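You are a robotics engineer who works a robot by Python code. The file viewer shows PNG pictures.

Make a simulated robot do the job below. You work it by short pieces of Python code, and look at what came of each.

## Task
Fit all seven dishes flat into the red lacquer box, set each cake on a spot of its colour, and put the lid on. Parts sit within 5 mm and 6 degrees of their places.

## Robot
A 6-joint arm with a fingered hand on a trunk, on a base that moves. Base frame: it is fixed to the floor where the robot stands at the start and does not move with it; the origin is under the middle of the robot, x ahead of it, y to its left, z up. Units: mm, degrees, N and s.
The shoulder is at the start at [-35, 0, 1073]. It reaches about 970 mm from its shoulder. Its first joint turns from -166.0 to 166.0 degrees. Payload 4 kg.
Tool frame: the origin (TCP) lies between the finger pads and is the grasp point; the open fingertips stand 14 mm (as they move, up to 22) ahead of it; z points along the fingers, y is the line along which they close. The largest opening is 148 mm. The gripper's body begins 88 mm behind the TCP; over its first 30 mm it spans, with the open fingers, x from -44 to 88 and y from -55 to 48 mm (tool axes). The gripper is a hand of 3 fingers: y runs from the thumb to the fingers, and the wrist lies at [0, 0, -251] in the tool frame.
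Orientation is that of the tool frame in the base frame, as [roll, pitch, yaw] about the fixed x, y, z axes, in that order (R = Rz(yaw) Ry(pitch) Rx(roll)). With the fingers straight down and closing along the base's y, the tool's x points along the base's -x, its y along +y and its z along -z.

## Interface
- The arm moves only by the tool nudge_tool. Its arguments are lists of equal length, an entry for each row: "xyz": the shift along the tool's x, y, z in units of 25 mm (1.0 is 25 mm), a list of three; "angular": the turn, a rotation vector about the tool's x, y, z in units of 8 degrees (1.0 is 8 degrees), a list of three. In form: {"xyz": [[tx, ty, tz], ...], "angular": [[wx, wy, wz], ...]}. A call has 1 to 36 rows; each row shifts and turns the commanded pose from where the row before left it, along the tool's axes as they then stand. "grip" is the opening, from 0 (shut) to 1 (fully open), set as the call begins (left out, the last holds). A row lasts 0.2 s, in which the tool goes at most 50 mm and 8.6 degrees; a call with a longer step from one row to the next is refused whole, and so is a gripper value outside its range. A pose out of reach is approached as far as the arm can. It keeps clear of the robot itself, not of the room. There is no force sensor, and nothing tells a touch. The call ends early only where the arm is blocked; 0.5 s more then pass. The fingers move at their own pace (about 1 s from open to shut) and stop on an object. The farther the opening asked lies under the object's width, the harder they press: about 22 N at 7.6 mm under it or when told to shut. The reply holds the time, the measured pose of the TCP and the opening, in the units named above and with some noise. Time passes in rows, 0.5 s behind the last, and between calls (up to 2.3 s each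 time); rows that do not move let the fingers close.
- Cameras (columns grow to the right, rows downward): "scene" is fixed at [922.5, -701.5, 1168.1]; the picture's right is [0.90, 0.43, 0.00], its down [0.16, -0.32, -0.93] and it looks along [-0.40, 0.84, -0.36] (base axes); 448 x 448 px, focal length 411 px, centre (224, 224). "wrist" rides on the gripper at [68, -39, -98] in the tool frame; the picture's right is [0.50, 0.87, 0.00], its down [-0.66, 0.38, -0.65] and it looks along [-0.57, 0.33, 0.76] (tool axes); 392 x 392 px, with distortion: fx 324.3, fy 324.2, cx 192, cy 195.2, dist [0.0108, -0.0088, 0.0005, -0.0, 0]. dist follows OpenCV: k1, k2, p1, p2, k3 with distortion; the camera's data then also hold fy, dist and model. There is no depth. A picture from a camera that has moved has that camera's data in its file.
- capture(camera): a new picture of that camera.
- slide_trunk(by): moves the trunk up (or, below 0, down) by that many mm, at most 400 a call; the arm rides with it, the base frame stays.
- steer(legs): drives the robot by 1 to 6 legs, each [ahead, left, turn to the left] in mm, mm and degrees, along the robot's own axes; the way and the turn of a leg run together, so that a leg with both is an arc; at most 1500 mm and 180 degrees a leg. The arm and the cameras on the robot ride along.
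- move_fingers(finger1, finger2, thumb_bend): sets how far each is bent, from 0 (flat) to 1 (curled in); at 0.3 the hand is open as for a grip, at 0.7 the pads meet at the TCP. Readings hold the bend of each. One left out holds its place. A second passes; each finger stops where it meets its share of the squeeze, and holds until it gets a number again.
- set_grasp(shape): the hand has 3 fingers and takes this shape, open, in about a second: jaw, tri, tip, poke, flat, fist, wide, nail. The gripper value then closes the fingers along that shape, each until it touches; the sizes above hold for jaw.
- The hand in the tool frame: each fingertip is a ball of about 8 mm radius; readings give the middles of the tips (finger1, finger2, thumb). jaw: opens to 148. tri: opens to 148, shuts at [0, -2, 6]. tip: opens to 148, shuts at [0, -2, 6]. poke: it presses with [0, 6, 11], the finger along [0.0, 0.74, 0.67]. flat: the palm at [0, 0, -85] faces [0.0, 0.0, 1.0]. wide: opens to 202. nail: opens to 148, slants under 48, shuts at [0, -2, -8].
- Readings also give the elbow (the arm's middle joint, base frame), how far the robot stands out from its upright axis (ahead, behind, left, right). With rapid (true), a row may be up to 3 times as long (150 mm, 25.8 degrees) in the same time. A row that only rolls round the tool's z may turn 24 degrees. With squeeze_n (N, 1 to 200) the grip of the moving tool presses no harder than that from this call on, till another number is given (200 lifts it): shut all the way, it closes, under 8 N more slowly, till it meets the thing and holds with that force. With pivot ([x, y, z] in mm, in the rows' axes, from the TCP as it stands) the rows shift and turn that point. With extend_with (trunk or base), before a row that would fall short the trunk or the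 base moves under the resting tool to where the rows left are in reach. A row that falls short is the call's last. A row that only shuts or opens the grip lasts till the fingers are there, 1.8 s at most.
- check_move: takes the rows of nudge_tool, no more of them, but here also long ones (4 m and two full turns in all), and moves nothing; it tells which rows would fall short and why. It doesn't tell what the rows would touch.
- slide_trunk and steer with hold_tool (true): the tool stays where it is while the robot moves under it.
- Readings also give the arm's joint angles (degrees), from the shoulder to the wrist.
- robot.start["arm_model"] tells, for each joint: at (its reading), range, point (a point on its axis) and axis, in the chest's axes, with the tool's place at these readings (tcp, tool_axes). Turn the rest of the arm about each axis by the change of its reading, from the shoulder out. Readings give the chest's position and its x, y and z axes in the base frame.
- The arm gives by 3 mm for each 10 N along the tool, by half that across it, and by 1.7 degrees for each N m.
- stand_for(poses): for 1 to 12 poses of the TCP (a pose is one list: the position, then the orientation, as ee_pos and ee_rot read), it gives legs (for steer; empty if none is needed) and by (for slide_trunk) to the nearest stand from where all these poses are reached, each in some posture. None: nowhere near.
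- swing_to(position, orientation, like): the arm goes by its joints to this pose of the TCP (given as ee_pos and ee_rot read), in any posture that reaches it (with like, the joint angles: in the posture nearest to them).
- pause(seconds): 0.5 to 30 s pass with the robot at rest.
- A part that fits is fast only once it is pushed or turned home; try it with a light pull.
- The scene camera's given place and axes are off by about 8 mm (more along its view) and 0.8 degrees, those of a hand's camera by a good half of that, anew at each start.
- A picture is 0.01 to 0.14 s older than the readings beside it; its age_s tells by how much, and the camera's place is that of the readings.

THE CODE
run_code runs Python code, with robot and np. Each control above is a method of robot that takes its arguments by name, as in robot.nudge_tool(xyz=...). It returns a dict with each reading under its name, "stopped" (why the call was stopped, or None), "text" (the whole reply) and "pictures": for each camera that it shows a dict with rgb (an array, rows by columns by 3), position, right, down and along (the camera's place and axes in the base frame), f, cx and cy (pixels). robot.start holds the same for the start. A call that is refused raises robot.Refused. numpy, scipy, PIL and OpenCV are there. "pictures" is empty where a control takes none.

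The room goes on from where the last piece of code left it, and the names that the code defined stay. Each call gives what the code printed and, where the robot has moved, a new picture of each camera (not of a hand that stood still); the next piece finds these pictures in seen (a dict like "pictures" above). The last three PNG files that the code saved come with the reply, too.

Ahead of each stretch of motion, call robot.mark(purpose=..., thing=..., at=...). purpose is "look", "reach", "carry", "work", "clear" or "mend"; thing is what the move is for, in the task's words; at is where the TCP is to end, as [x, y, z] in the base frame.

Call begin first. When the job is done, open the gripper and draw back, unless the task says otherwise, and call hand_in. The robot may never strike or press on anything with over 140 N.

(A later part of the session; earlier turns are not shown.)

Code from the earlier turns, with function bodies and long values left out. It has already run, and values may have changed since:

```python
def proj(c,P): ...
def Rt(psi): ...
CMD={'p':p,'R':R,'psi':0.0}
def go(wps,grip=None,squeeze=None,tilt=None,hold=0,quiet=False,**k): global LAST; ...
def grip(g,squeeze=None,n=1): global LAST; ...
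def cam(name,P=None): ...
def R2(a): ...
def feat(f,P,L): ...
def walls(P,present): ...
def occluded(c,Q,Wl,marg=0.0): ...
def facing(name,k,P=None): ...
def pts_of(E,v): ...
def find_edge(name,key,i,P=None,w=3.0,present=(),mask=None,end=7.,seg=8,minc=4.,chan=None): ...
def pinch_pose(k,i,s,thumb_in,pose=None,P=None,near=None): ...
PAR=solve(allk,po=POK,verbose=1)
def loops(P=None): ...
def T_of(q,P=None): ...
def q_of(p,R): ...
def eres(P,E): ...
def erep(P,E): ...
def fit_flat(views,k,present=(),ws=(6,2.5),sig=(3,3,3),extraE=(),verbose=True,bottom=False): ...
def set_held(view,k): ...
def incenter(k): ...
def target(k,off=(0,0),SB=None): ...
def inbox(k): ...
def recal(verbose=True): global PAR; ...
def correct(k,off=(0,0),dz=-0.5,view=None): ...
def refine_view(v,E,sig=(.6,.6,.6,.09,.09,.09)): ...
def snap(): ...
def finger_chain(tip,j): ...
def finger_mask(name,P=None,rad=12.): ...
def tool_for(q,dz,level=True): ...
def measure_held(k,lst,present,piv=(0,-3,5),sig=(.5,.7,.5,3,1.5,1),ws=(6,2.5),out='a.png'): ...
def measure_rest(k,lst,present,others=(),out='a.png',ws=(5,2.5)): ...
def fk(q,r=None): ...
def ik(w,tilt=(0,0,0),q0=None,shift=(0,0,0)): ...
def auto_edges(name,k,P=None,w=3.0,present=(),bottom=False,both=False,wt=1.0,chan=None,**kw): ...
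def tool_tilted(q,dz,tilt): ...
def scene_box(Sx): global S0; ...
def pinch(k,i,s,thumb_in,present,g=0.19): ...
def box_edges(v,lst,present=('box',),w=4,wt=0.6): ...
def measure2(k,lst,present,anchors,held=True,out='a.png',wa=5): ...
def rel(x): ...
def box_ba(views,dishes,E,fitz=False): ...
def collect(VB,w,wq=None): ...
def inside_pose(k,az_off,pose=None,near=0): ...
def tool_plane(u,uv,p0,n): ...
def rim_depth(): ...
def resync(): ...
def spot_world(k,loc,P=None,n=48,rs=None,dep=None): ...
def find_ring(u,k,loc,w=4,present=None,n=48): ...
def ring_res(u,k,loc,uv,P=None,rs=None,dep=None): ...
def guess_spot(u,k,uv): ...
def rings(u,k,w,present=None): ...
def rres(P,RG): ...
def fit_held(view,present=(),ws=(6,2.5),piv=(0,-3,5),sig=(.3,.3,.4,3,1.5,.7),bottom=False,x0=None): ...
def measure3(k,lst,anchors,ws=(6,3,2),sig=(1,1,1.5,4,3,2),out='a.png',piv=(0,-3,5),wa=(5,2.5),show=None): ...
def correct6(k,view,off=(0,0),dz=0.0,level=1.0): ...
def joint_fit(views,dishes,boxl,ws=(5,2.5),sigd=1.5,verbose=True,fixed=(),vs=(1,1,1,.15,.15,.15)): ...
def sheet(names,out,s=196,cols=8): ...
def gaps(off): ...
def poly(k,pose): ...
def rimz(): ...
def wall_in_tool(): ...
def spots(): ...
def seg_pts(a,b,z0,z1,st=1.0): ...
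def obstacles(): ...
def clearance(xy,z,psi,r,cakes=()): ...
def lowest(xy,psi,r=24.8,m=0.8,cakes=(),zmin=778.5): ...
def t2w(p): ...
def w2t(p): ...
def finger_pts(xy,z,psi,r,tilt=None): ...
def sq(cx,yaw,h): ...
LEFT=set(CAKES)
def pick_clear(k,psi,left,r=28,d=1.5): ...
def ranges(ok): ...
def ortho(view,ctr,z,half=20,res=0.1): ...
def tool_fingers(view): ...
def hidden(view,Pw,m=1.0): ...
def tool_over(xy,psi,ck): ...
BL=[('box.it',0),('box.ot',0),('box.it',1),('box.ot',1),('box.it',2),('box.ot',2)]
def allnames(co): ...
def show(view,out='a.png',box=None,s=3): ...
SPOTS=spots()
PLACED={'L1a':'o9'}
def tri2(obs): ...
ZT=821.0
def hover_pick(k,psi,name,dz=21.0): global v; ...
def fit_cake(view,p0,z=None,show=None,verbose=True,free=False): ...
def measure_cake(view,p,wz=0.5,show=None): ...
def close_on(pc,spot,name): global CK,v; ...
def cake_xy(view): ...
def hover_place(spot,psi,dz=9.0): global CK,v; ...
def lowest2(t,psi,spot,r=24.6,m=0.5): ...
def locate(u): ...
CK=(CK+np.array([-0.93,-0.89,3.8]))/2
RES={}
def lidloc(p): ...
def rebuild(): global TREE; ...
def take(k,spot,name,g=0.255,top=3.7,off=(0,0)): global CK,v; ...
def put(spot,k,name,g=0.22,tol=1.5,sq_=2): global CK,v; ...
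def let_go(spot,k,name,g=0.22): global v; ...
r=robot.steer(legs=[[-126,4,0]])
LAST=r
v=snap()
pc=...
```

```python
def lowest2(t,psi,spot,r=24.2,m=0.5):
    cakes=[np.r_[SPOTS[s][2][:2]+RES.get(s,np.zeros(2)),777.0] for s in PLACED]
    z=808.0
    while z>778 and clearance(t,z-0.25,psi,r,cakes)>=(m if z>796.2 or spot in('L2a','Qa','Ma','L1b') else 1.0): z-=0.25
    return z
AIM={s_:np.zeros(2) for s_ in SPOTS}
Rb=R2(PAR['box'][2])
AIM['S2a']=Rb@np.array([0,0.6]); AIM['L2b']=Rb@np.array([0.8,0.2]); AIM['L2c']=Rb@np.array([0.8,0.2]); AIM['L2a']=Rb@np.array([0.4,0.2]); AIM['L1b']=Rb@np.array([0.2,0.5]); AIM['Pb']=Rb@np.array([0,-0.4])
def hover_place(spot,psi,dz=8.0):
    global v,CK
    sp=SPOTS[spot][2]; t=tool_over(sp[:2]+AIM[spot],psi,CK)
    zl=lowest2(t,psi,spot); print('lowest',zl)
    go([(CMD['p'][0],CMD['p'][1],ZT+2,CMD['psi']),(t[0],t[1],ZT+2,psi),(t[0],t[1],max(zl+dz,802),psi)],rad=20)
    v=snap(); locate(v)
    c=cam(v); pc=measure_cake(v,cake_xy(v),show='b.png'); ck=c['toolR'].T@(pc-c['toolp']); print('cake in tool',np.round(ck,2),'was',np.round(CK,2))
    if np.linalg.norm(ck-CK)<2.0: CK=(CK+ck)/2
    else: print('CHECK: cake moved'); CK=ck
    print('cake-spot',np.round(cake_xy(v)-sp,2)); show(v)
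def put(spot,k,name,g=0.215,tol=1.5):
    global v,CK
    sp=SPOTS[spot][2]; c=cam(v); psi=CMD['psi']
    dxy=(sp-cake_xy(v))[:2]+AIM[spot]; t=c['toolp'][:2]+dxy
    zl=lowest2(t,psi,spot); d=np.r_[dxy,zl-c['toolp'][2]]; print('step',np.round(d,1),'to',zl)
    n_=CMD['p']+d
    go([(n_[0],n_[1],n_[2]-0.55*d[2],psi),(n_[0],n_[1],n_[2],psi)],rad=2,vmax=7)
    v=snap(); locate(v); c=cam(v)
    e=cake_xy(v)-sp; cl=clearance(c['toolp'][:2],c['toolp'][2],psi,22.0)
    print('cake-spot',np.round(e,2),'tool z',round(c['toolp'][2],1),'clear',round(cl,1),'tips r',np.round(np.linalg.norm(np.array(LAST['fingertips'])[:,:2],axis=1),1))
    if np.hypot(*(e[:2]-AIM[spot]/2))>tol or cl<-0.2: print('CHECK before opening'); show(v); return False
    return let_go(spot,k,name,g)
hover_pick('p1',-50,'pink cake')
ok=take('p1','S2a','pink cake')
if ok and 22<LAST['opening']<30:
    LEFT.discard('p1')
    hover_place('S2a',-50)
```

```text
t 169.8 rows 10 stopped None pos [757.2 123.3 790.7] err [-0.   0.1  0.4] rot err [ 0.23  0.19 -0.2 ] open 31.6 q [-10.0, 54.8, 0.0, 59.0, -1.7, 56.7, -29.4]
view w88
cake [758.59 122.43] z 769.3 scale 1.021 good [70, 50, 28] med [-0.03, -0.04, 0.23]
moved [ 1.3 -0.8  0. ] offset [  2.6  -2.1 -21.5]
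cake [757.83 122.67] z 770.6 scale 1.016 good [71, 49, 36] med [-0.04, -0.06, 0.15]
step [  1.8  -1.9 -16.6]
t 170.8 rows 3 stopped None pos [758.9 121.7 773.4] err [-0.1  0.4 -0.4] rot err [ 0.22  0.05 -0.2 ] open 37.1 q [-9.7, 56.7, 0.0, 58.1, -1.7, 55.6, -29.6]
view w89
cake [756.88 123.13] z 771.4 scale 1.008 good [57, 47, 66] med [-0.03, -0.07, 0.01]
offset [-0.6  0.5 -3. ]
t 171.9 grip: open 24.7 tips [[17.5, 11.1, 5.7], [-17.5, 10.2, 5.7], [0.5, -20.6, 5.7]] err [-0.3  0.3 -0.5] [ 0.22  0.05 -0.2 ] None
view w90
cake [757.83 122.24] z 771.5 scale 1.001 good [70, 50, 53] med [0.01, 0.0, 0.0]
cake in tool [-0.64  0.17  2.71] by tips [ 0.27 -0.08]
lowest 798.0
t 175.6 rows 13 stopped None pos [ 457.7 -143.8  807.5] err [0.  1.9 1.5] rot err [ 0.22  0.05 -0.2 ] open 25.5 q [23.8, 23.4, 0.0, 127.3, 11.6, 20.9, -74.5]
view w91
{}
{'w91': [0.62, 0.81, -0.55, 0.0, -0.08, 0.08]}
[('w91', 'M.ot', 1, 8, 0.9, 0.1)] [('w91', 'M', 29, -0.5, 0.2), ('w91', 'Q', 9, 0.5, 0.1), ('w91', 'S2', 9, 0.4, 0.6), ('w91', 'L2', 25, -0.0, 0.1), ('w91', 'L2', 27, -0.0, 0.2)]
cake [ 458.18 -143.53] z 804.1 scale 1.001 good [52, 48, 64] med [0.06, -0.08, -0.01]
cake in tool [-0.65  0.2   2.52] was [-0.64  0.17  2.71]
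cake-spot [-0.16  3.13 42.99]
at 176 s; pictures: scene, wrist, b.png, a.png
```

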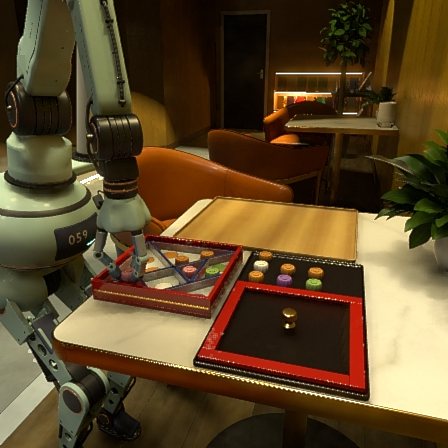

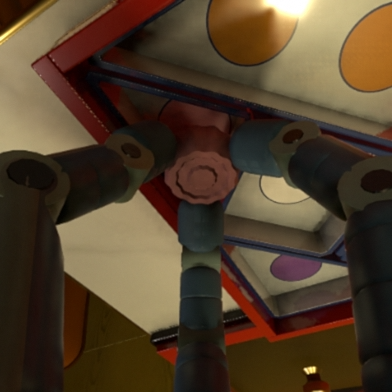

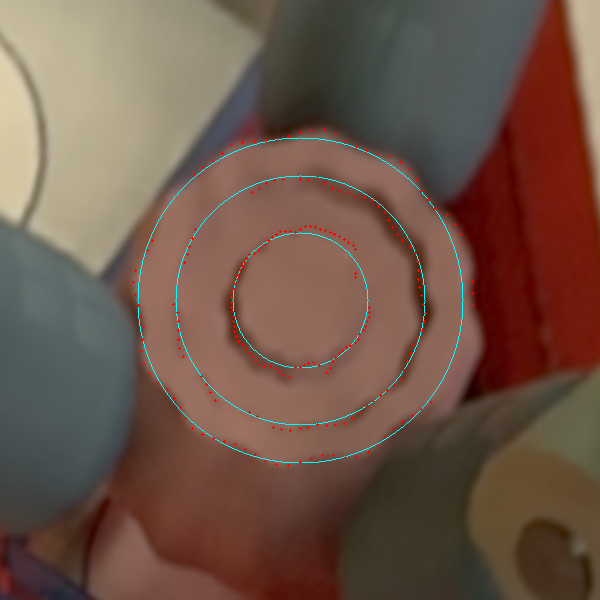

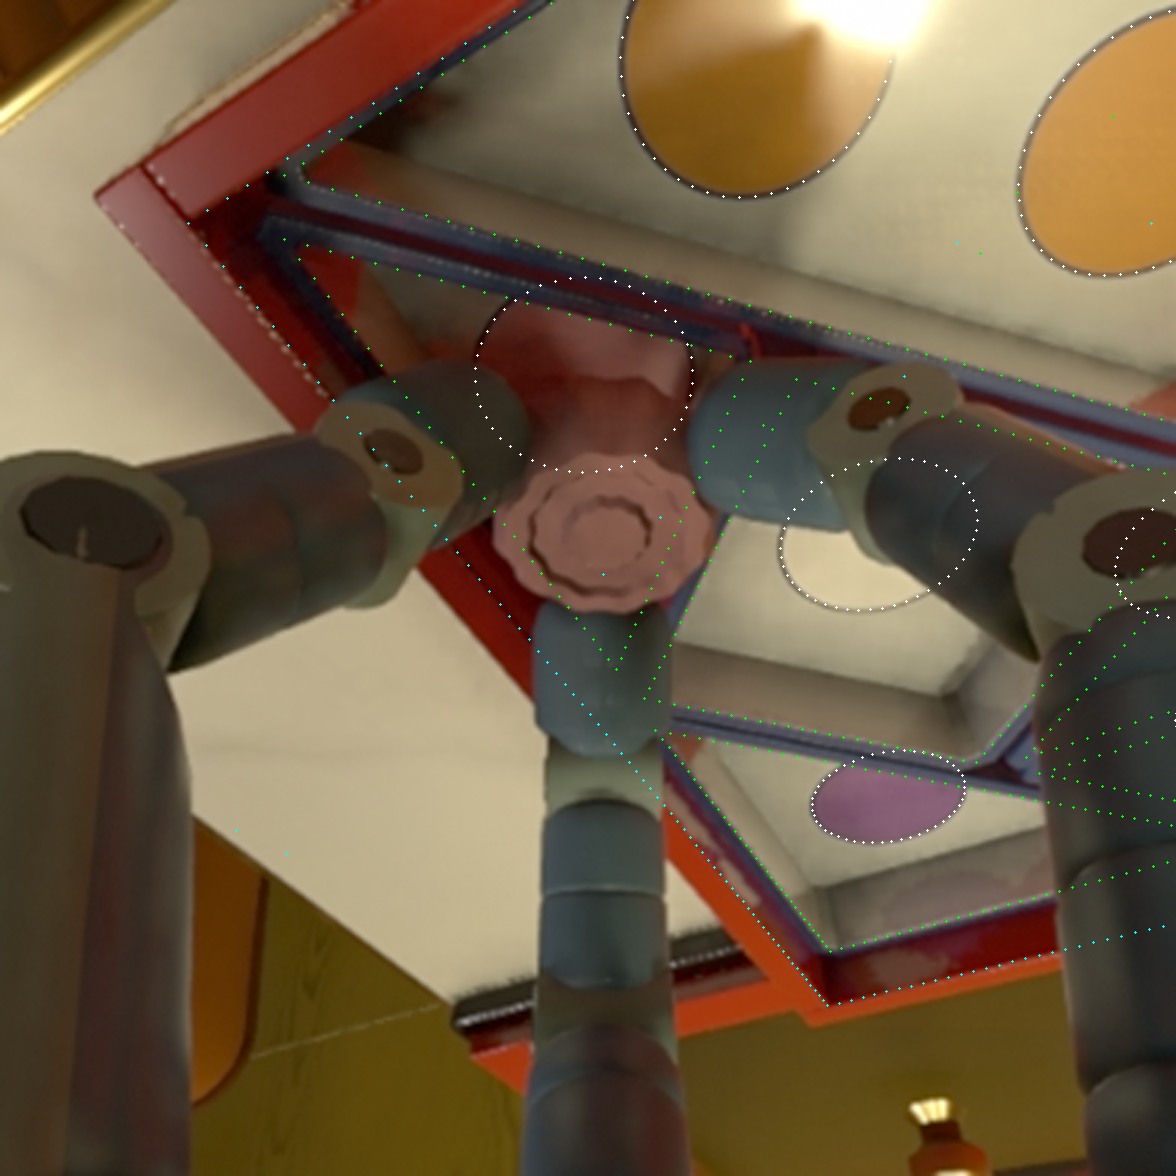

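```python
put('S2a','p1','pink cake')
```

```text
step [ 0.1 -2.5 -8.6] to 798.0
t 176.6 rows 3 stopped None pos [ 457.2 -146.9  798.7] err [-0.6  1.3  1.3] rot err [ 0.22  0.05 -0.2 ] open 25.5 q [24.0, 24.9, 0.0, 127.0, 12.3, 19.8, -75.4]
view w92
{}
{'w92': [0.66, -0.61, -0.41, -0.11, -0.08, 0.04]}
[('w92', 'box.it', 0, 23, -0.3, 0.8), ('w92', 'M.ot', 1, 7, 1.1, 0.0)] [('w92', 'M', 29, -0.4, 0.2), ('w92', 'Q', 13, 0.5, 0.2), ('w92', 'S2', 4, 0.4, 0.5), ('w92', 'L2', 19, -0.1, 0.1), ('w92', 'L2', 29, 0.0, 0.3)]
cake-spot [ 0.31  0.77 34.16] tool z 797.8 clear 1.4 tips r [21.7 20.3 20. ]
t 177.4 grip: open 30.3 tips [[20.3, 11.5, 5.6], [-20.1, 11.7, 6.3], [-0.4, -24.5, 6.5]] err [-0.7  1.4  1.5] [ 0.22  0.05 -0.2 ] None
view w93
{}
{'w93': [0.64, -0.49, -0.32, -0.2, -0.04, 0.03]}
[('w93', 'M.ot', 1, 7, 1.0, 0.0)] [('w93', 'M', 29, -0.3, 0.2), ('w93', 'Q', 15, 0.5, 0.2), ('w93', 'S2', 7, 0.4, 1.1), ('w93', 'L2', 19, -0.1, 0.1), ('w93', 'L2', 29, 0.0, 0.3)]
cake [ 459.49 -145.58] z 777.0 scale 1.004 good [66, 78, 70] med [0.02, -0.04, 0.07]
RESULT S2a [1.16 1.08]
at 177 s; pictures: scene, wrist, b.png, a.png
```

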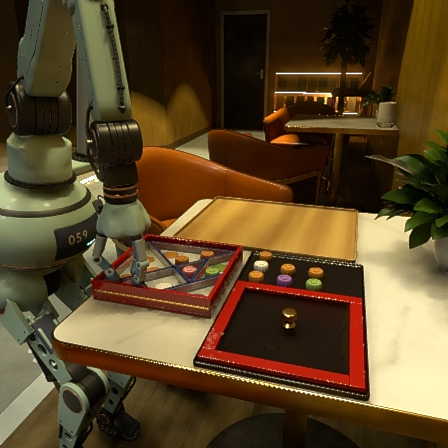

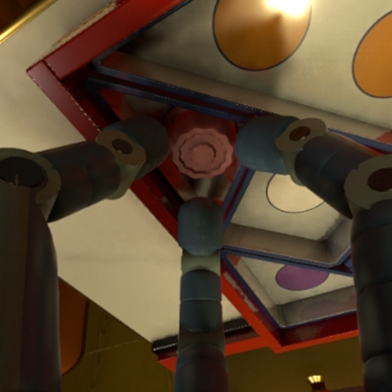

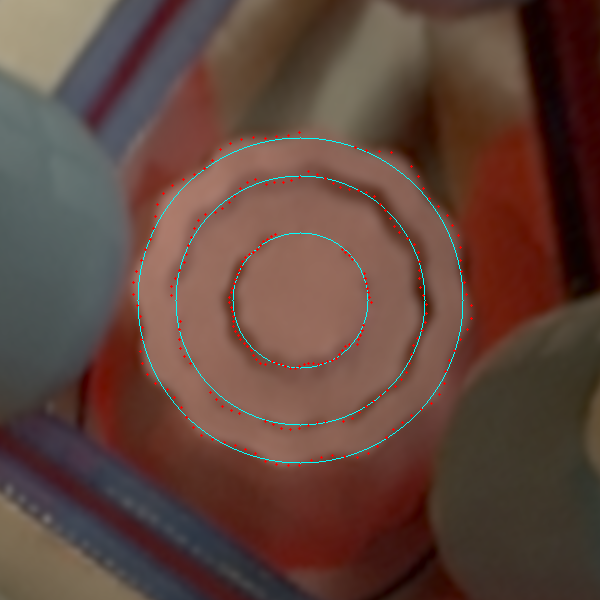

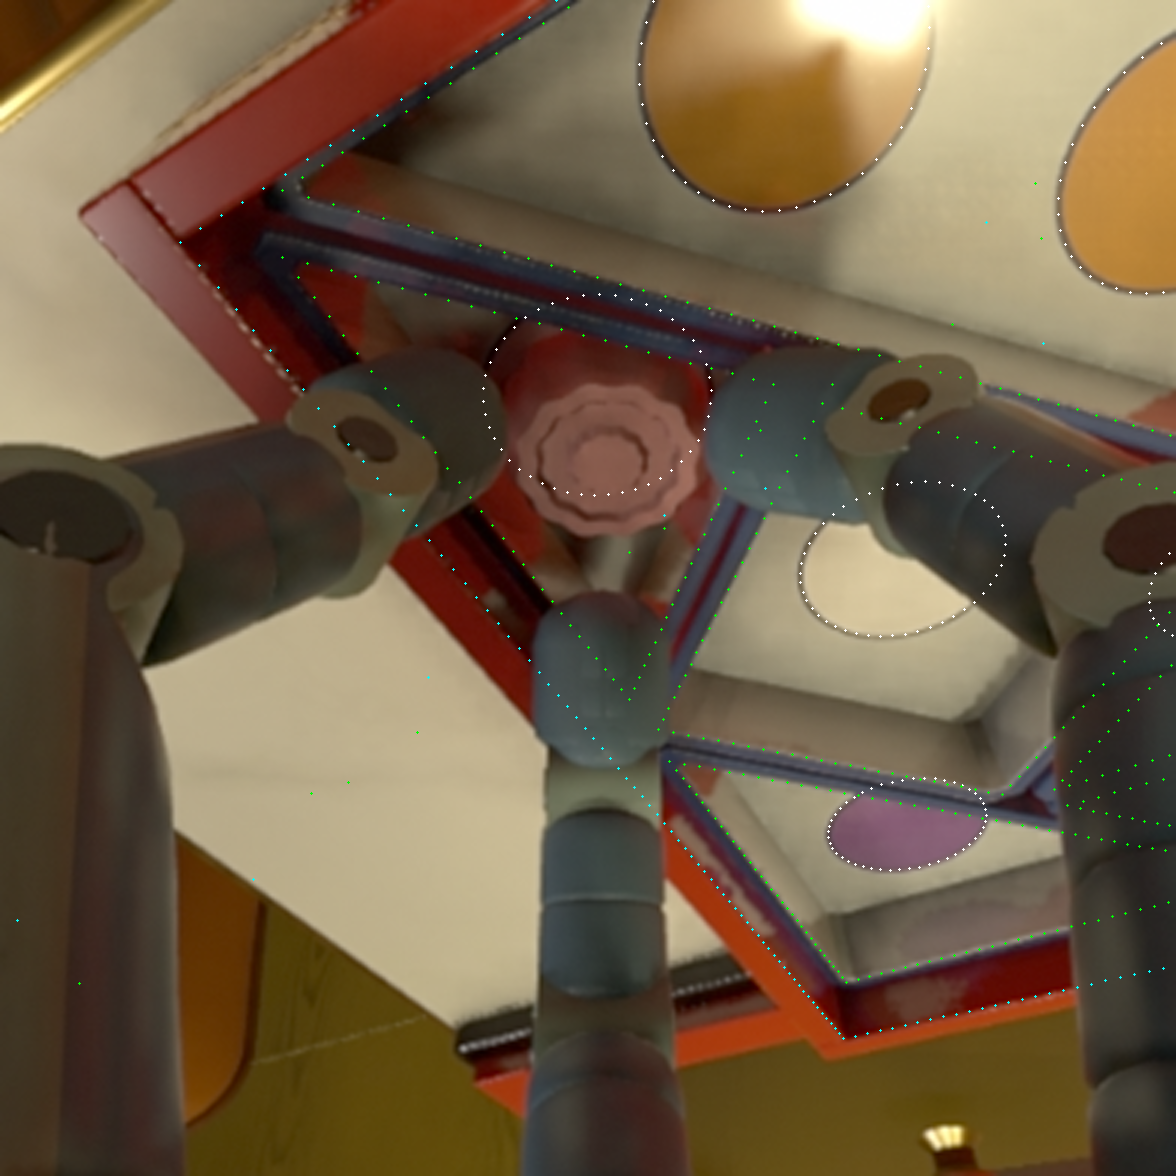

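```python
for k in LEFT:
    if PAR[k][2]>768: PAR[k][2]=770.6
def fetch(k,spot,name,ppsi,spsi,**kw):
    hover_pick(k,ppsi,name)
    ok=take(k,spot,name,**kw)
    if ok and 22<LAST['opening']<30:
        LEFT.discard(k); hover_place(spot,spsi)
    else: print('NOT carried')
fetch('o7','L2b','orange cake',-48,-21)
```

```text
t 180.4 rows 13 stopped None pos [765.8  74.8 791.8] err [0.9 0.9 0.2] rot err [ 0.15  0.13 -0.2 ] open 30.9 q [-5.8, 55.0, 0.0, 58.3, -1.1, 57.2, -35.8]
view w94
cake [766.    74.36] z 770.6 scale 1.006 good [70, 68, 54] med [0.05, -0.02, 0.04]
moved [1.1 0.5 0. ] offset [  1.4  -2.7 -21.6]
cake [765.76  74.44] z 771.0 scale 1.003 good [71, 68, 54] med [0.0, -0.06, 0.01]
step [  1.1  -2.6 -17.5]
t 181.4 rows 3 stopped None pos [766.7  71.6 773.8] err [ 0.6  0.4 -0.3] rot err [ 0.15  0.13 -0.2 ] open 37.8 q [-5.4, 56.9, 0.0, 57.5, -1.0, 56.0, -36.2]
view w95
cake [765.64  72.65] z 770.8 scale 0.998 good [58, 53, 69] med [0.06, -0.09, -0.01]
offset [-1.   1.3 -2.6]
t 182.3 grip: open 25.3 tips [[19.5, 10.6, 4.3], [-18.2, 9.3, 5.8], [0.3, -19.9, 6.1]] err [ 0.6  0.5 -0.3] [ 0.15  0.13 -0.2 ] None
view w96
cake [766.58  72.1 ] z 770.5 scale 0.997 good [71, 53, 65] med [-0.02, -0.02, -0.02]
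cake in tool [0.52 0.45 3.01] by tips [1.01 0.94]
lowest 796.0
t 185.5 rows 13 stopped None pos [ 421.9 -109.5  804. ] err [-0.   0.1  0. ] rot err [-0.13 -0.06  0.2 ] open 25.3 q [20.5, 20.4, 0.0, 136.0, 12.8, 14.8, -102.2]
view w97
{}
{'w97': [0.53, 0.81, -1.04, -0.32, -0.12, 0.04]}
[('w97', 'M.ot', 1, 7, 1.3, 0.1), ('w97', 'P.ot', 1, 11, 1.0, 0.1)] [('w97', 'M', 24, -0.7, 0.2), ('w97', 'P', 8, -1.2, 0.7), ('w97', 'Q', 18, 0.2, 0.5), ('w97', 'L1', 4, 0.3, 1.1), ('w97', 'L2', 19, -0.0, 0.1), ('w97', 'L2', 9, 0.2, 0.6), ('w97', 'L2', 6, 0.0, 0.1)]
cake [ 421.75 -107.52] z 800.1 scale 0.998 good [58, 82, 54] med [0.04, -0.0, -0.02]
cake in tool [0.21 0.56 3.22] was [0.52 0.45 3.01]
cake-spot [ 0.74  1.77 39.23]
at 185 s; pictures: scene, wrist, b.png, a.png
```

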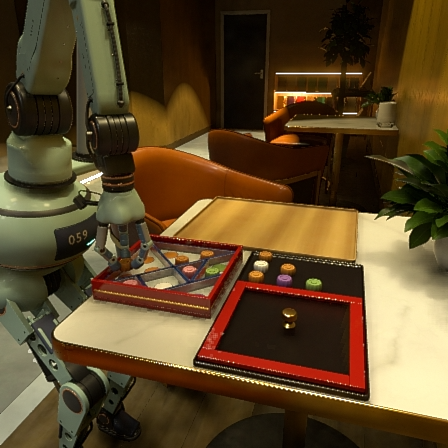

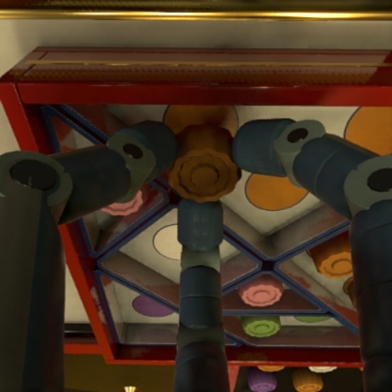

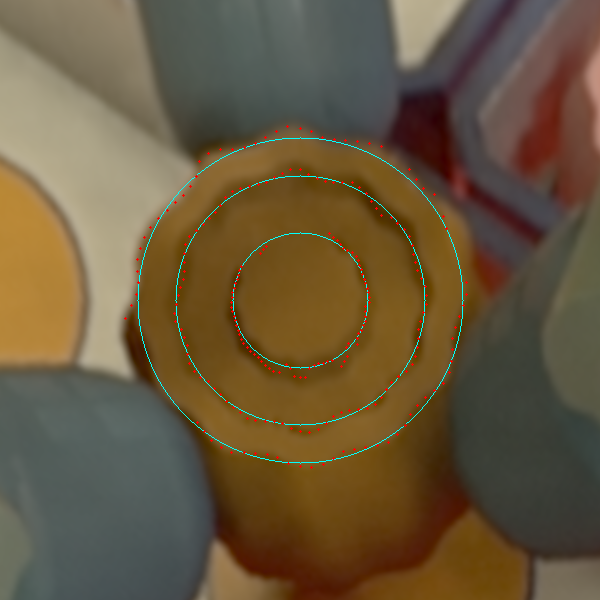

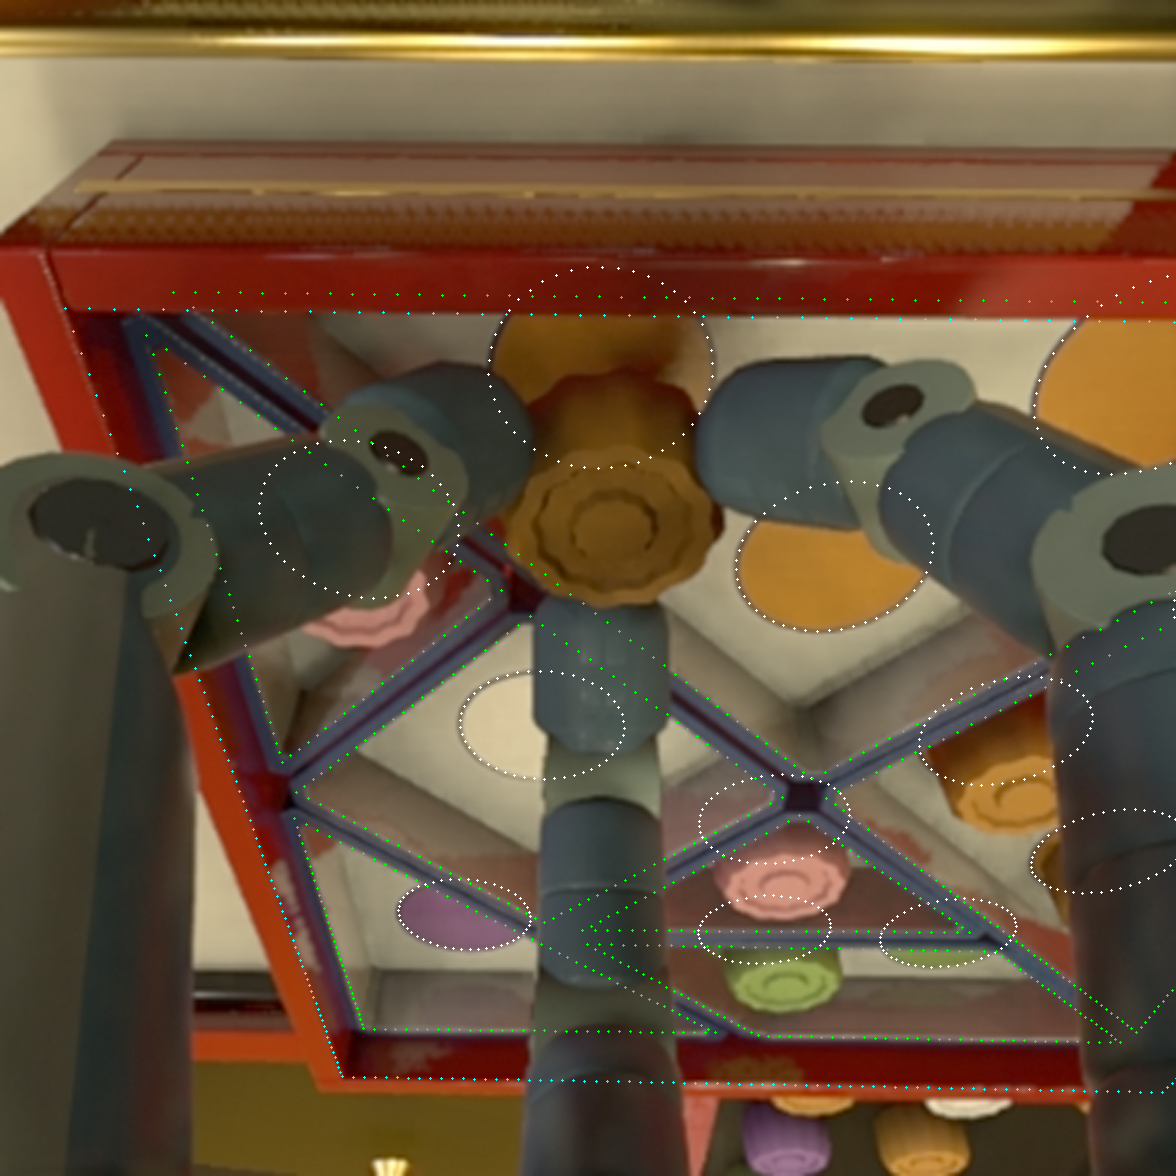

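```python
BL=BL+[('box.it',3)]
put('L2b','o7','orange cake')
```

```text
step [ 0.  -1.4 -7.3] to 796.0
t 186.4 rows 3 stopped None pos [ 421.9 -110.7  796.8] err [-0.1  0.3  0.1] rot err [-0.09  0.04  0.  ] open 25.3 q [20.7, 21.7, 0.0, 135.6, 13.9, 14.0, -103.4]
view w98
{}
{'w98': [0.04, -0.04, -0.48, -0.4, -0.18, -0.15]}
[('w98', 'box.ot', 1, 11, -0.2, 0.8), ('w98', 'M.ot', 1, 7, 1.1, 0.1)] [('w98', 'M', 22, -0.4, 0.5), ('w98', 'Q', 16, 0.3, 0.4), ('w98', 'L2', 21, 0.0, 0.1), ('w98', 'L2', 4, 1.0, 1.0), ('w98', 'L2', 4, -0.1, 0.1)]
cake-spot [ 1.42  0.33 32.22] tool z 796.3 clear 2.3 tips r [22.2 20.4 19.9]
t 187.2 grip: open 29.9 tips [[21.1, 12.4, 6.0], [-19.8, 10.9, 6.0], [-0.3, -23.9, 5.7]] err [-0.2  0.3  0.2] [-0.09  0.04  0.  ] None
view w99
{}
{'w99': [0.17, -0.03, -0.6, -0.41, -0.21, -0.16]}
[('w99', 'M.ot', 1, 7, 1.1, 0.1)] [('w99', 'M', 22, -0.6, 0.5), ('w99', 'Q', 18, 0.3, 0.5), ('w99', 'L2', 23, -0.0, 0.1), ('w99', 'L2', 4, -0.1, 0.1)]
cake [ 422.61 -108.13] z 777.0 scale 0.996 good [66, 83, 51] med [-0.02, 0.0, -0.01]
RESULT L2b [1.75 1.16]
at 187 s; pictures: scene, wrist, b.png, a.png
```

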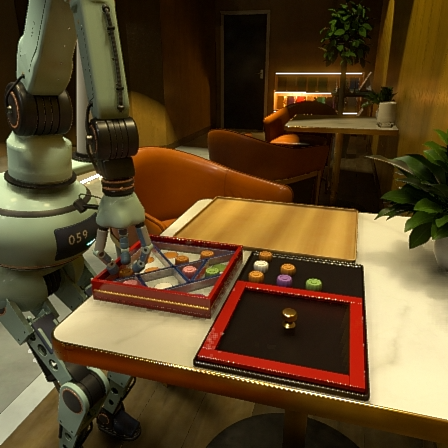

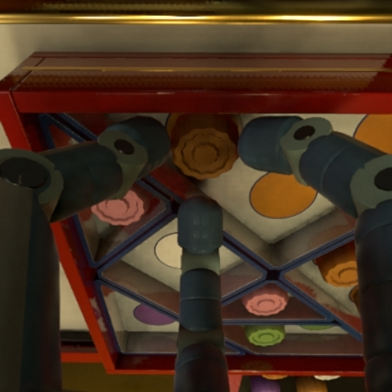

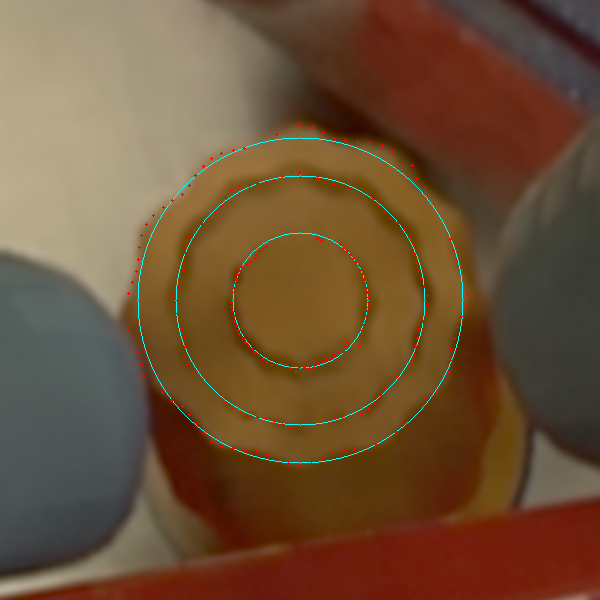

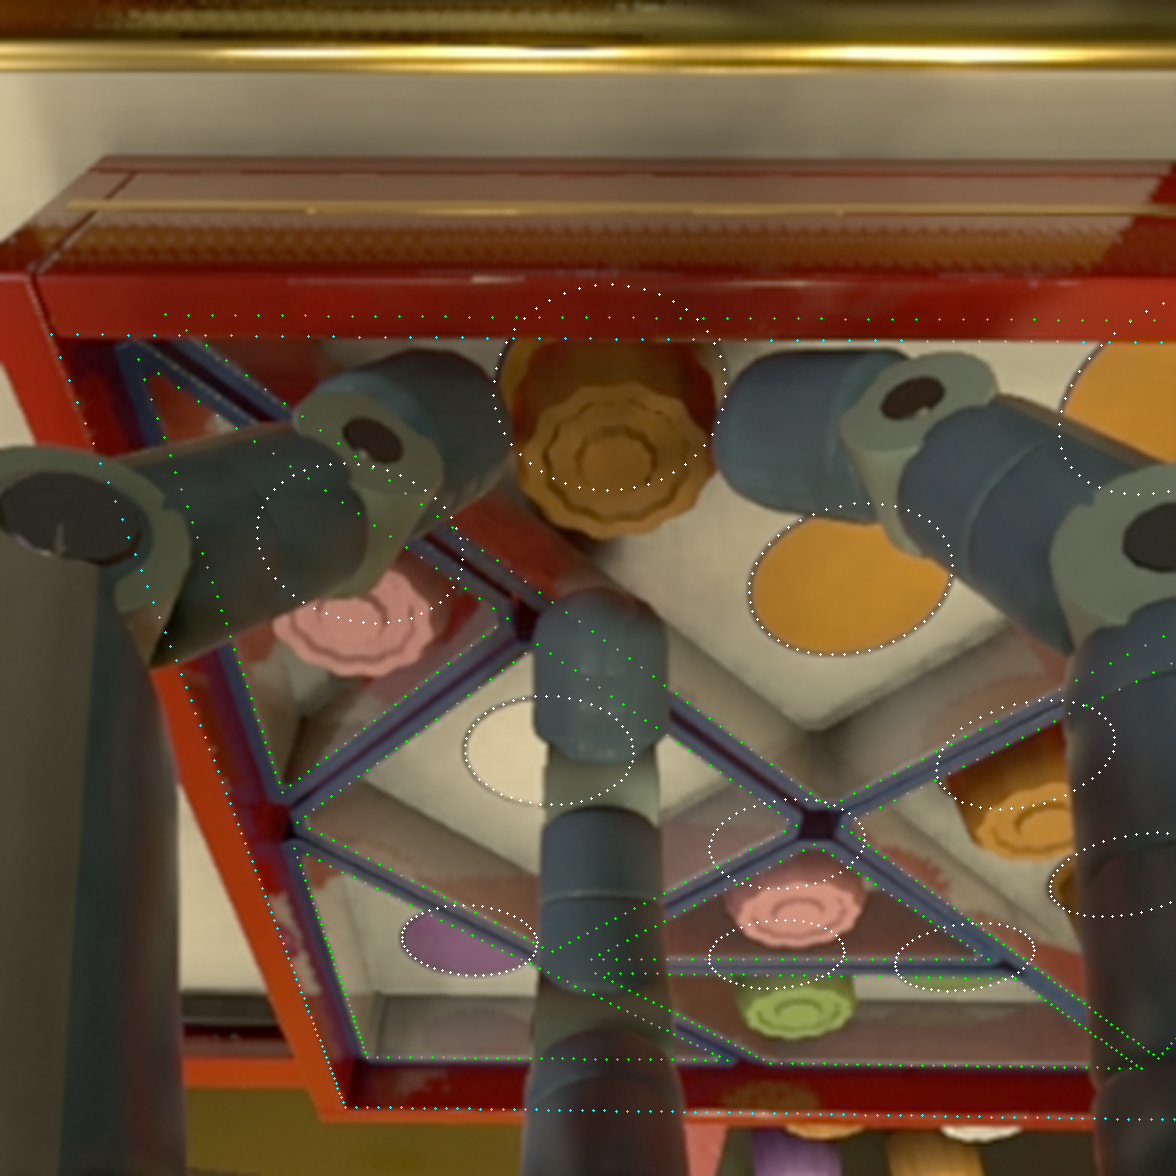

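```python
def take(k,spot,name,g=0.25,top=3.9,off=(0,0)):
    global v,CK
    c=cam(v); pc=measure_cake(v,PAR[k]); d=(pc-c['toolp'])*np.array([0.75,0.75,1])+np.r_[off,top]; print('step',np.round(d,1))
    n_=CMD['p']+d
    go([(n_[0],n_[1],n_[2]+10,CMD['psi']),(n_[0],n_[1],n_[2],CMD['psi'])],grip=g,rad=4,vmax=14)
    v=snap(); pc=measure_cake(v,pc); c=cam(v); o=pc-c['toolp']; print('offset',np.round(o,1))
    if np.hypot(*o[:2])>2.6 or not(-5.3<o[2]<-1.5): print('CHECK before closing'); return False
    return close_on(pc,spot,name)
fetch('g1','Pb','green cake',-50,-79)
```

```text
t 190.1 rows 12 stopped None pos [771.9  26.4 792.3] err [-0.8  2.2  0.7] rot err [0.09 0.21 0.  ] open 31.3 q [-1.4, 56.0, 0.0, 56.0, 0.0, 58.6, -39.1]
view w100
cake [773.28  25.18] z 770.6 scale 0.999 good [69, 76, 35] med [0.01, -0.03, 0.17]
moved [0.5 1.  0. ] offset [  1.1  -2.1 -22.1]
cake [773.3   25.18] z 770.6 scale 0.999 good [68, 77, 35] med [0.01, -0.02, 0.17]
step [  0.8  -1.6 -18.2]
t 191.1 rows 3 stopped None pos [774.4  23.8 773.9] err [0.8 1.2 0.5] rot err [ 0.08  0.06 -0.  ] open 34.8 q [-1.2, 58.1, 0.0, 54.9, 0.0, 57.4, -39.3]
view w101
cake [772.82  24.77] z 770.5 scale 0.999 good [60, 51, 61] med [-0.02, -0.06, -0.02]
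offset [-0.9 -0.4 -2.3]
t 192.0 grip: open 22.3 tips [[18.3, 11.1, 5.8], [-17.6, 10.4, 6.6], [-0.3, -18.9, 6.4]] err [0.9 1.1 0.4] [ 0.08  0.06 -0.  ] None
view w102
cake [774.55  25.8 ] z 770.3 scale 0.999 good [64, 52, 63] med [-0.03, -0.01, -0.01]
cake in tool [-0.02  0.96  2.33] by tips [0.55 1.35]
lowest 794.75
t 194.3 rows 9 stopped None pos [571.   14.6 801.5] err [-0.  -0.4 -1.2] rot err [0.14 0.33 0.2 ] open 23.7 q [-0.5, 30.1, 0.0, 111.4, 0.2, 29.0, -11.2]
view w103
{}
{'w103': [-0.39, -0.46, -0.35, -0.22, -0.08, 0.1]}
[('w103', 'box.ot', 2, 14, 1.0, 0.2)] [('w103', 'M', 18, -0.5, 0.2), ('w103', 'P', 4, 1.2, 0.4), ('w103', 'L1', 19, 0.2, 0.3), ('w103', 'L1', 19, 0.1, 0.3)]
cake [572.04  16.08] z 797.2 scale 0.992 good [46, 61, 31] med [0.07, -0.03, 0.06]
cake in tool [-0.24  1.4   2.71] was [-0.02  0.96  2.33]
cake-spot [-0.07  0.63 36.35]
at 194 s; pictures: scene, wrist, b.png, a.png
```

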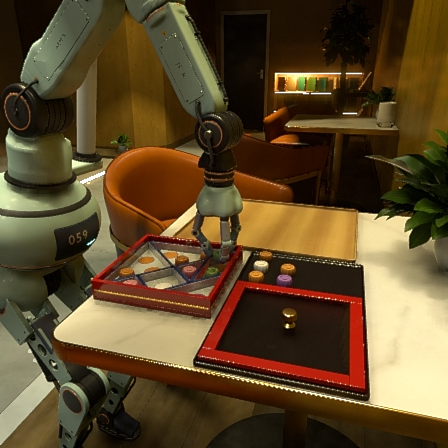

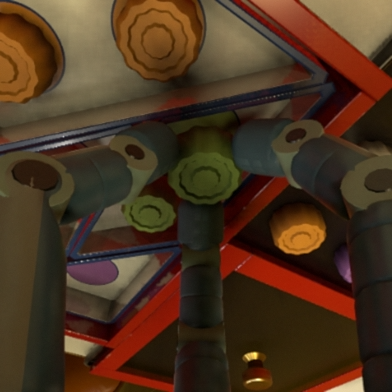

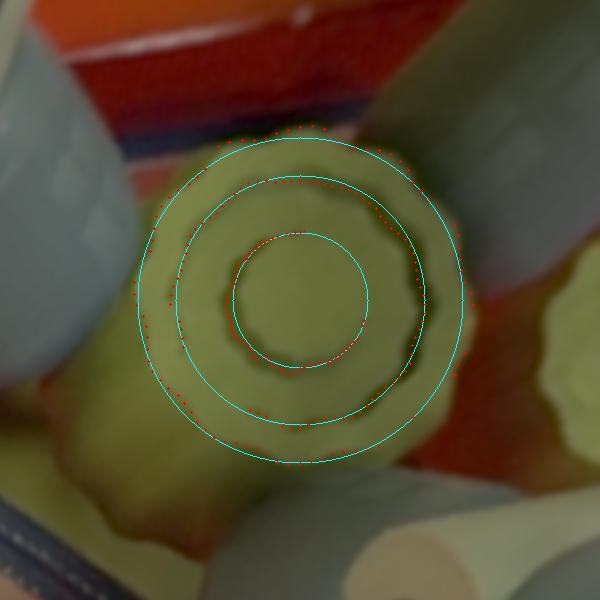

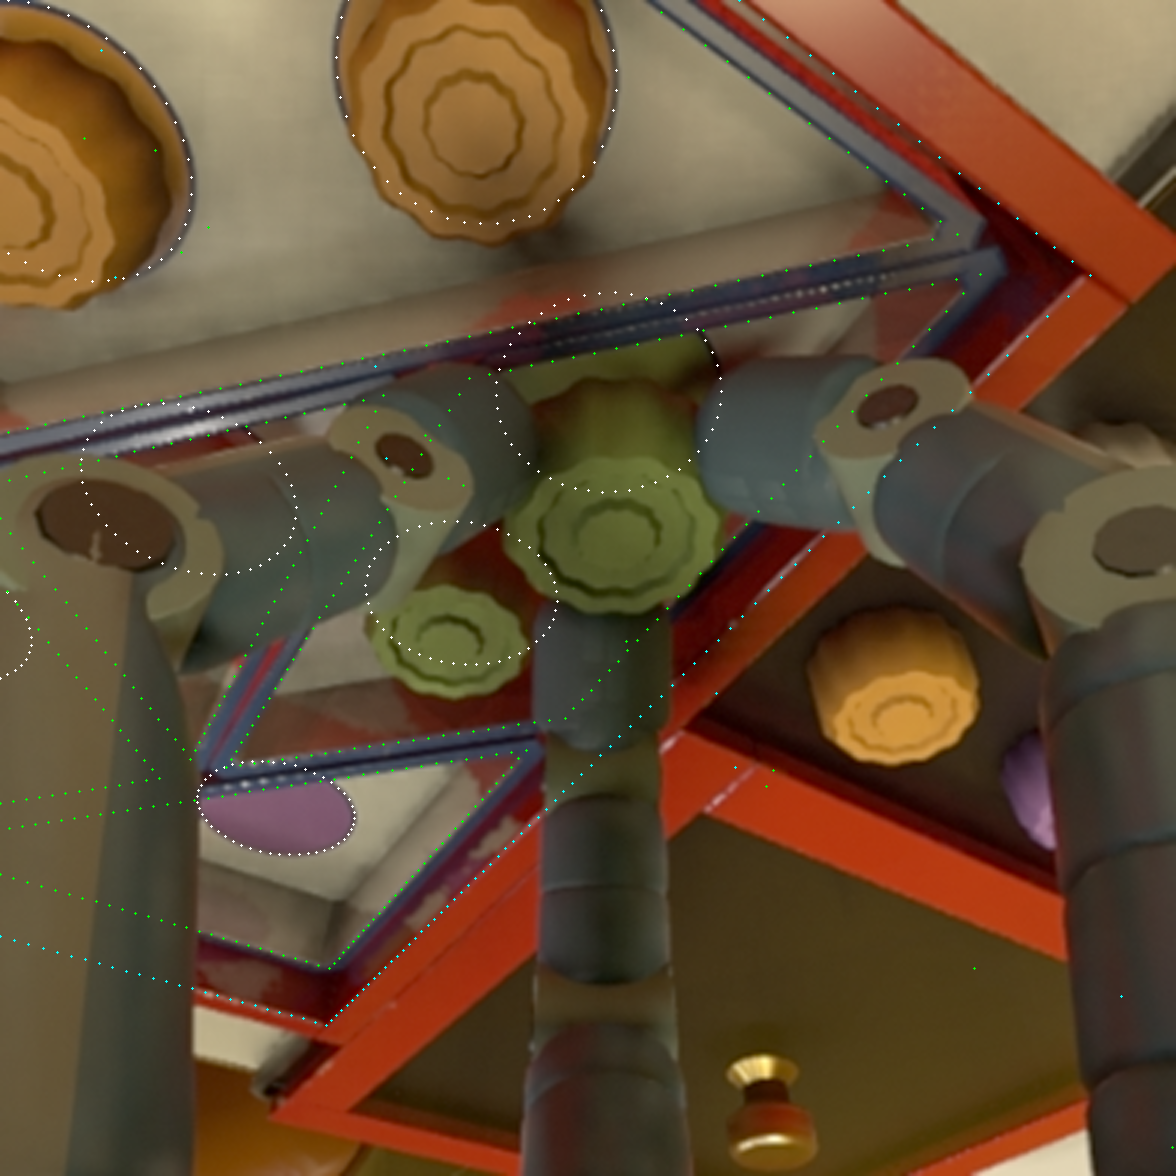

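```python
_l2=lowest2
def lowest2(t,psi,spot,r=24.2,m=0.5):
    z=_l2(t,psi,spot,r,m)
    return max(z,795.7) if spot=='Pb' else z
put('Pb','g1','green cake')
```

```text
step [ 0.1 -1.  -4.2] to 795.7
t 194.9 rows 2 stopped None pos [571.5  14.5 798.5] err [ 0.4  0.6 -0.1] rot err [0.14 0.33 0.2 ] open 23.7 q [-0.5, 30.5, 0.0, 111.3, 0.3, 28.7, -11.3]
view w104
{}
{'w104': [0.43, -0.23, -0.96, -0.08, -0.06, 0.18]}
[('w104', 'box.ot', 2, 13, 0.8, 0.1)] [('w104', 'M', 18, -0.5, 0.2), ('w104', 'P', 5, 1.1, 0.6), ('w104', 'L1', 20, 0.2, 0.3), ('w104', 'L1', 20, 0.1, 0.4)]
cake-spot [-0.01  0.28 33.39] tool z 796.9 clear 3.2 tips r [21.4 20.4 18.9]
t 195.9 grip: open 30.2 tips [[21.0, 12.9, 6.5], [-21.4, 12.2, 5.3], [-0.1, -22.8, 6.3]] err [0.3 0.7 0.1] [0.14 0.33 0.2 ] None
view w105
{}
{'w105': [0.41, -0.19, -0.98, -0.14, -0.08, 0.16]}
[('w105', 'box.ot', 2, 14, 0.8, 0.2)] [('w105', 'M', 20, -0.5, 0.2), ('w105', 'P', 9, -0.0, 0.1), ('w105', 'P', 4, -0.0, 0.5), ('w105', 'L1', 20, 0.3, 0.3), ('w105', 'L1', 18, 0.1, 0.3)]
cake [571.16  15.25] z 777.0 scale 0.995 good [78, 72, 60] med [0.05, -0.02, 0.01]
RESULT Pb [-0.72 -0.27]
at 196 s; pictures: scene, wrist, b.png, a.png
```

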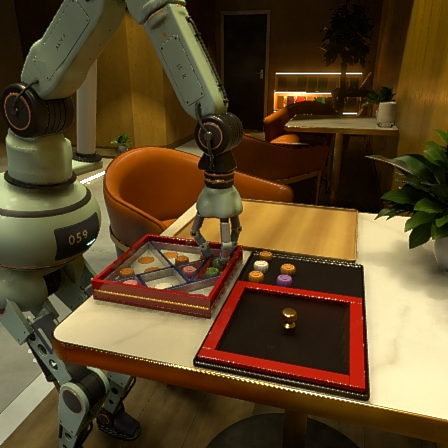

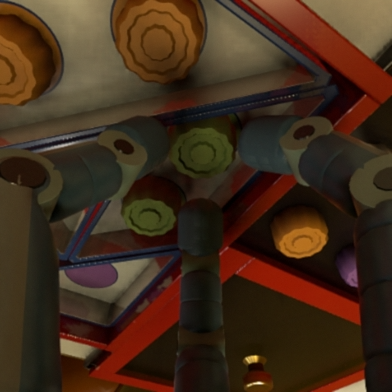

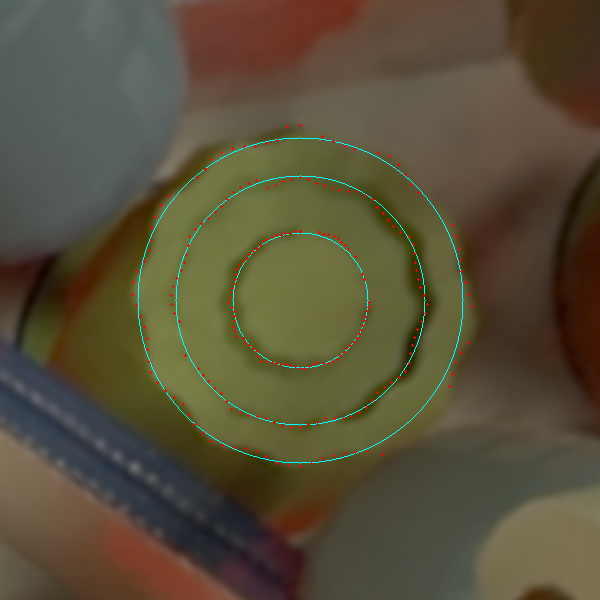

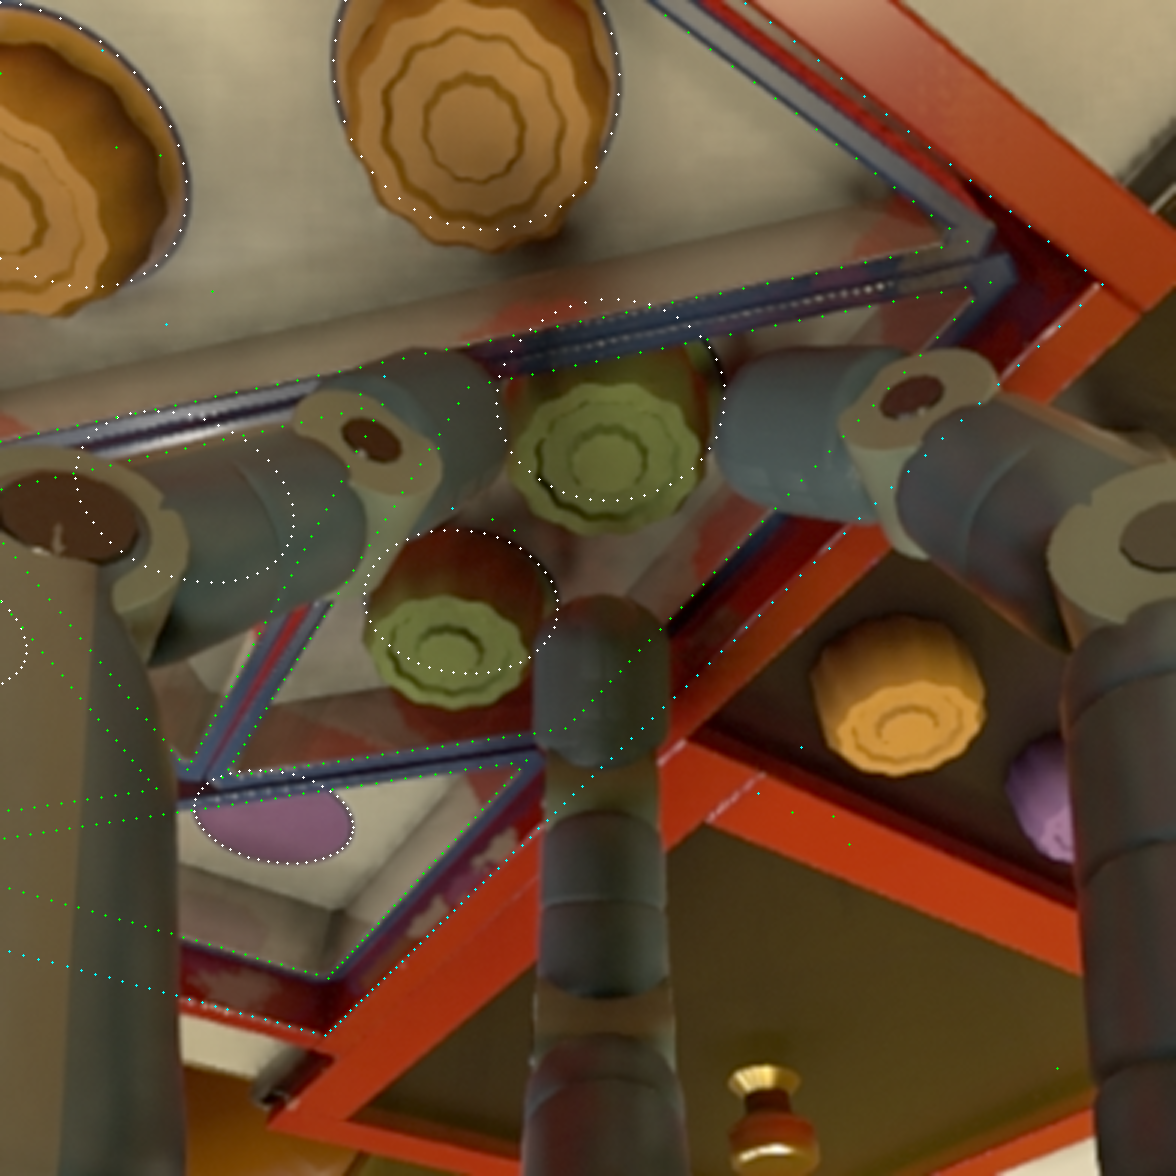

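```python
fetch('o5','L2c','orange cake',-56,-21,top=4.3)
```

```text
t 197.8 rows 7 stopped None pos [707.2  65.8 790.2] err [-1.   1.5 -1.4] rot err [ 0.28 -0.05 -0.2 ] open 29.8 q [-5.2, 45.9, 0.0, 78.0, -0.9, 46.4, -28.3]
view w106
cake [707.76  64.4 ] z 770.6 scale 1.002 good [83, 59, 69] med [0.0, -0.11, 0.02]
moved [-0.5  0.1  0. ] offset [  0.8  -1.5 -20.2]
cake [707.69  64.43] z 770.7 scale 1.001 good [83, 57, 69] med [-0.0, -0.11, 0.03]
step [  0.5  -1.1 -15.8]
t 198.8 rows 3 stopped None pos [709.3  63.4 776.6] err [0.6 0.2 0.8] rot err [ 0.28 -0.05 -0.2 ] open 35.4 q [-5.1, 47.6, 0.0, 77.4, -0.9, 45.2, -28.4]
view w107
cake [708.95  63.7 ] z 770.9 scale 1.007 good [56, 59, 51] med [0.01, -0.03, -0.01]
offset [ 0.1 -0.9 -6. ]
CHECK before closing
NOT carried
at 199 s; pictures: scene, wrist, b.png
```

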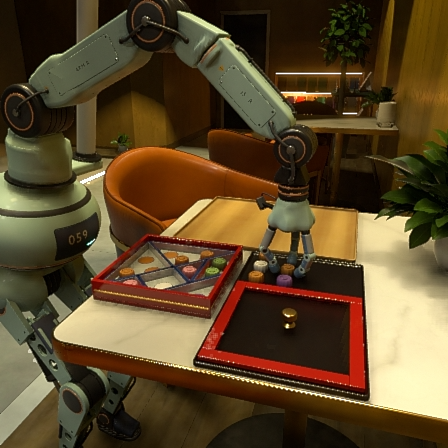

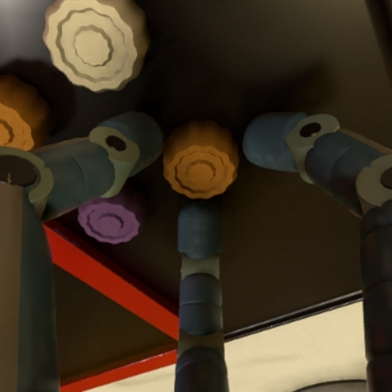

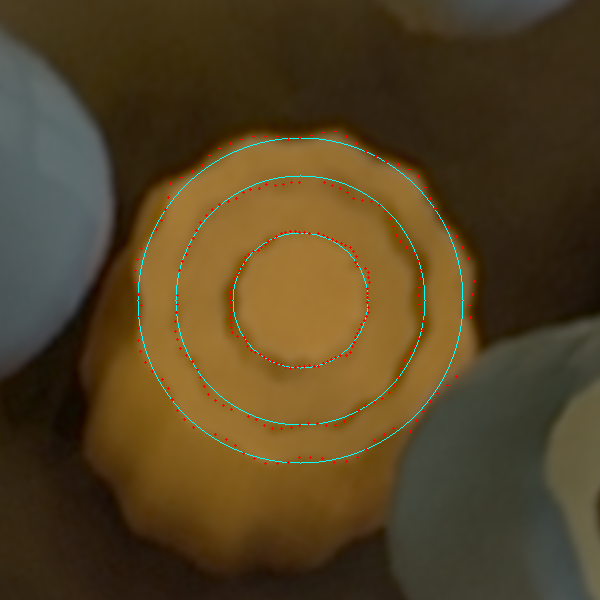

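```python
pc=measure_cake(v,np.array([708.9,63.7,770.9]))
n_=CMD['p']+np.array([0,-0.5,-2.0])
go([(n_[0],n_[1],n_[2],CMD['psi'])])
close_on(pc,'L2c','orange cake')
if 21<LAST['opening']<30:
    LEFT.discard('o5'); hover_place('L2c',-21)
```

```text
cake [708.67  63.83] z 771.3 scale 1.002 good [56, 63, 48] med [0.0, -0.03, -0.02]
t 199.2 rows 1 stopped None pos [709.3  63.2 774.1] err [0.6 0.5 0.3] rot err [ 0.28 -0.05 -0.2 ] open 35.4 q [-5.0, 47.9, 0.0, 77.3, -0.8, 45.1, -28.5]
t 200.3 grip: open 23.6 tips [[17.7, 10.5, 6.3], [-17.5, 9.7, 5.4], [-1.0, -19.6, 6.2]] err [0.6 0.5 0.5] [ 0.28 -0.05 -0.2 ] None
view w108
cake [708.24  65.14] z 771.5 scale 1.003 good [64, 51, 64] med [0.02, -0.04, -0.03]
cake in tool [0.22 0.28 2.5 ] by tips [0.33 0.45]
lowest 796.0
t 203.0 rows 11 stopped None pos [404.8 -24.1 804.7] err [-2.4 -1.6  0.7] rot err [ 0.2   0.24 -0.1 ] open 23.5 q [6.7, 17.6, 0.0, 142.2, 6.9, 10.8, -82.6]
view w109
{}
{'w109': [0.51, 0.18, -0.21, -0.17, 0.13, 0.08]}
[('w109', 'M.ot', 1, 6, 0.8, 0.1)] [('w109', 'L1', 6, -0.0, 0.1), ('w109', 'L1', 18, 0.0, 0.1), ('w109', 'L1', 22, -0.1, 0.2), ('w109', 'L2', 14, 0.0, 0.1), ('w109', 'L2', 7, 0.0, 0.2), ('w109', 'L2', 5, -0.0, 0.4)]
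cake [406.01 -23.33] z 801.5 scale 0.998 good [48, 78, 48] med [0.23, -0.04, -0.04]
cake in tool [-0.17  0.17  2.6 ] was [0.22 0.28 2.5 ]
cake-spot [-0.53 -0.72 40.54]
at 203 s; pictures: scene, wrist, b.png, a.png
```

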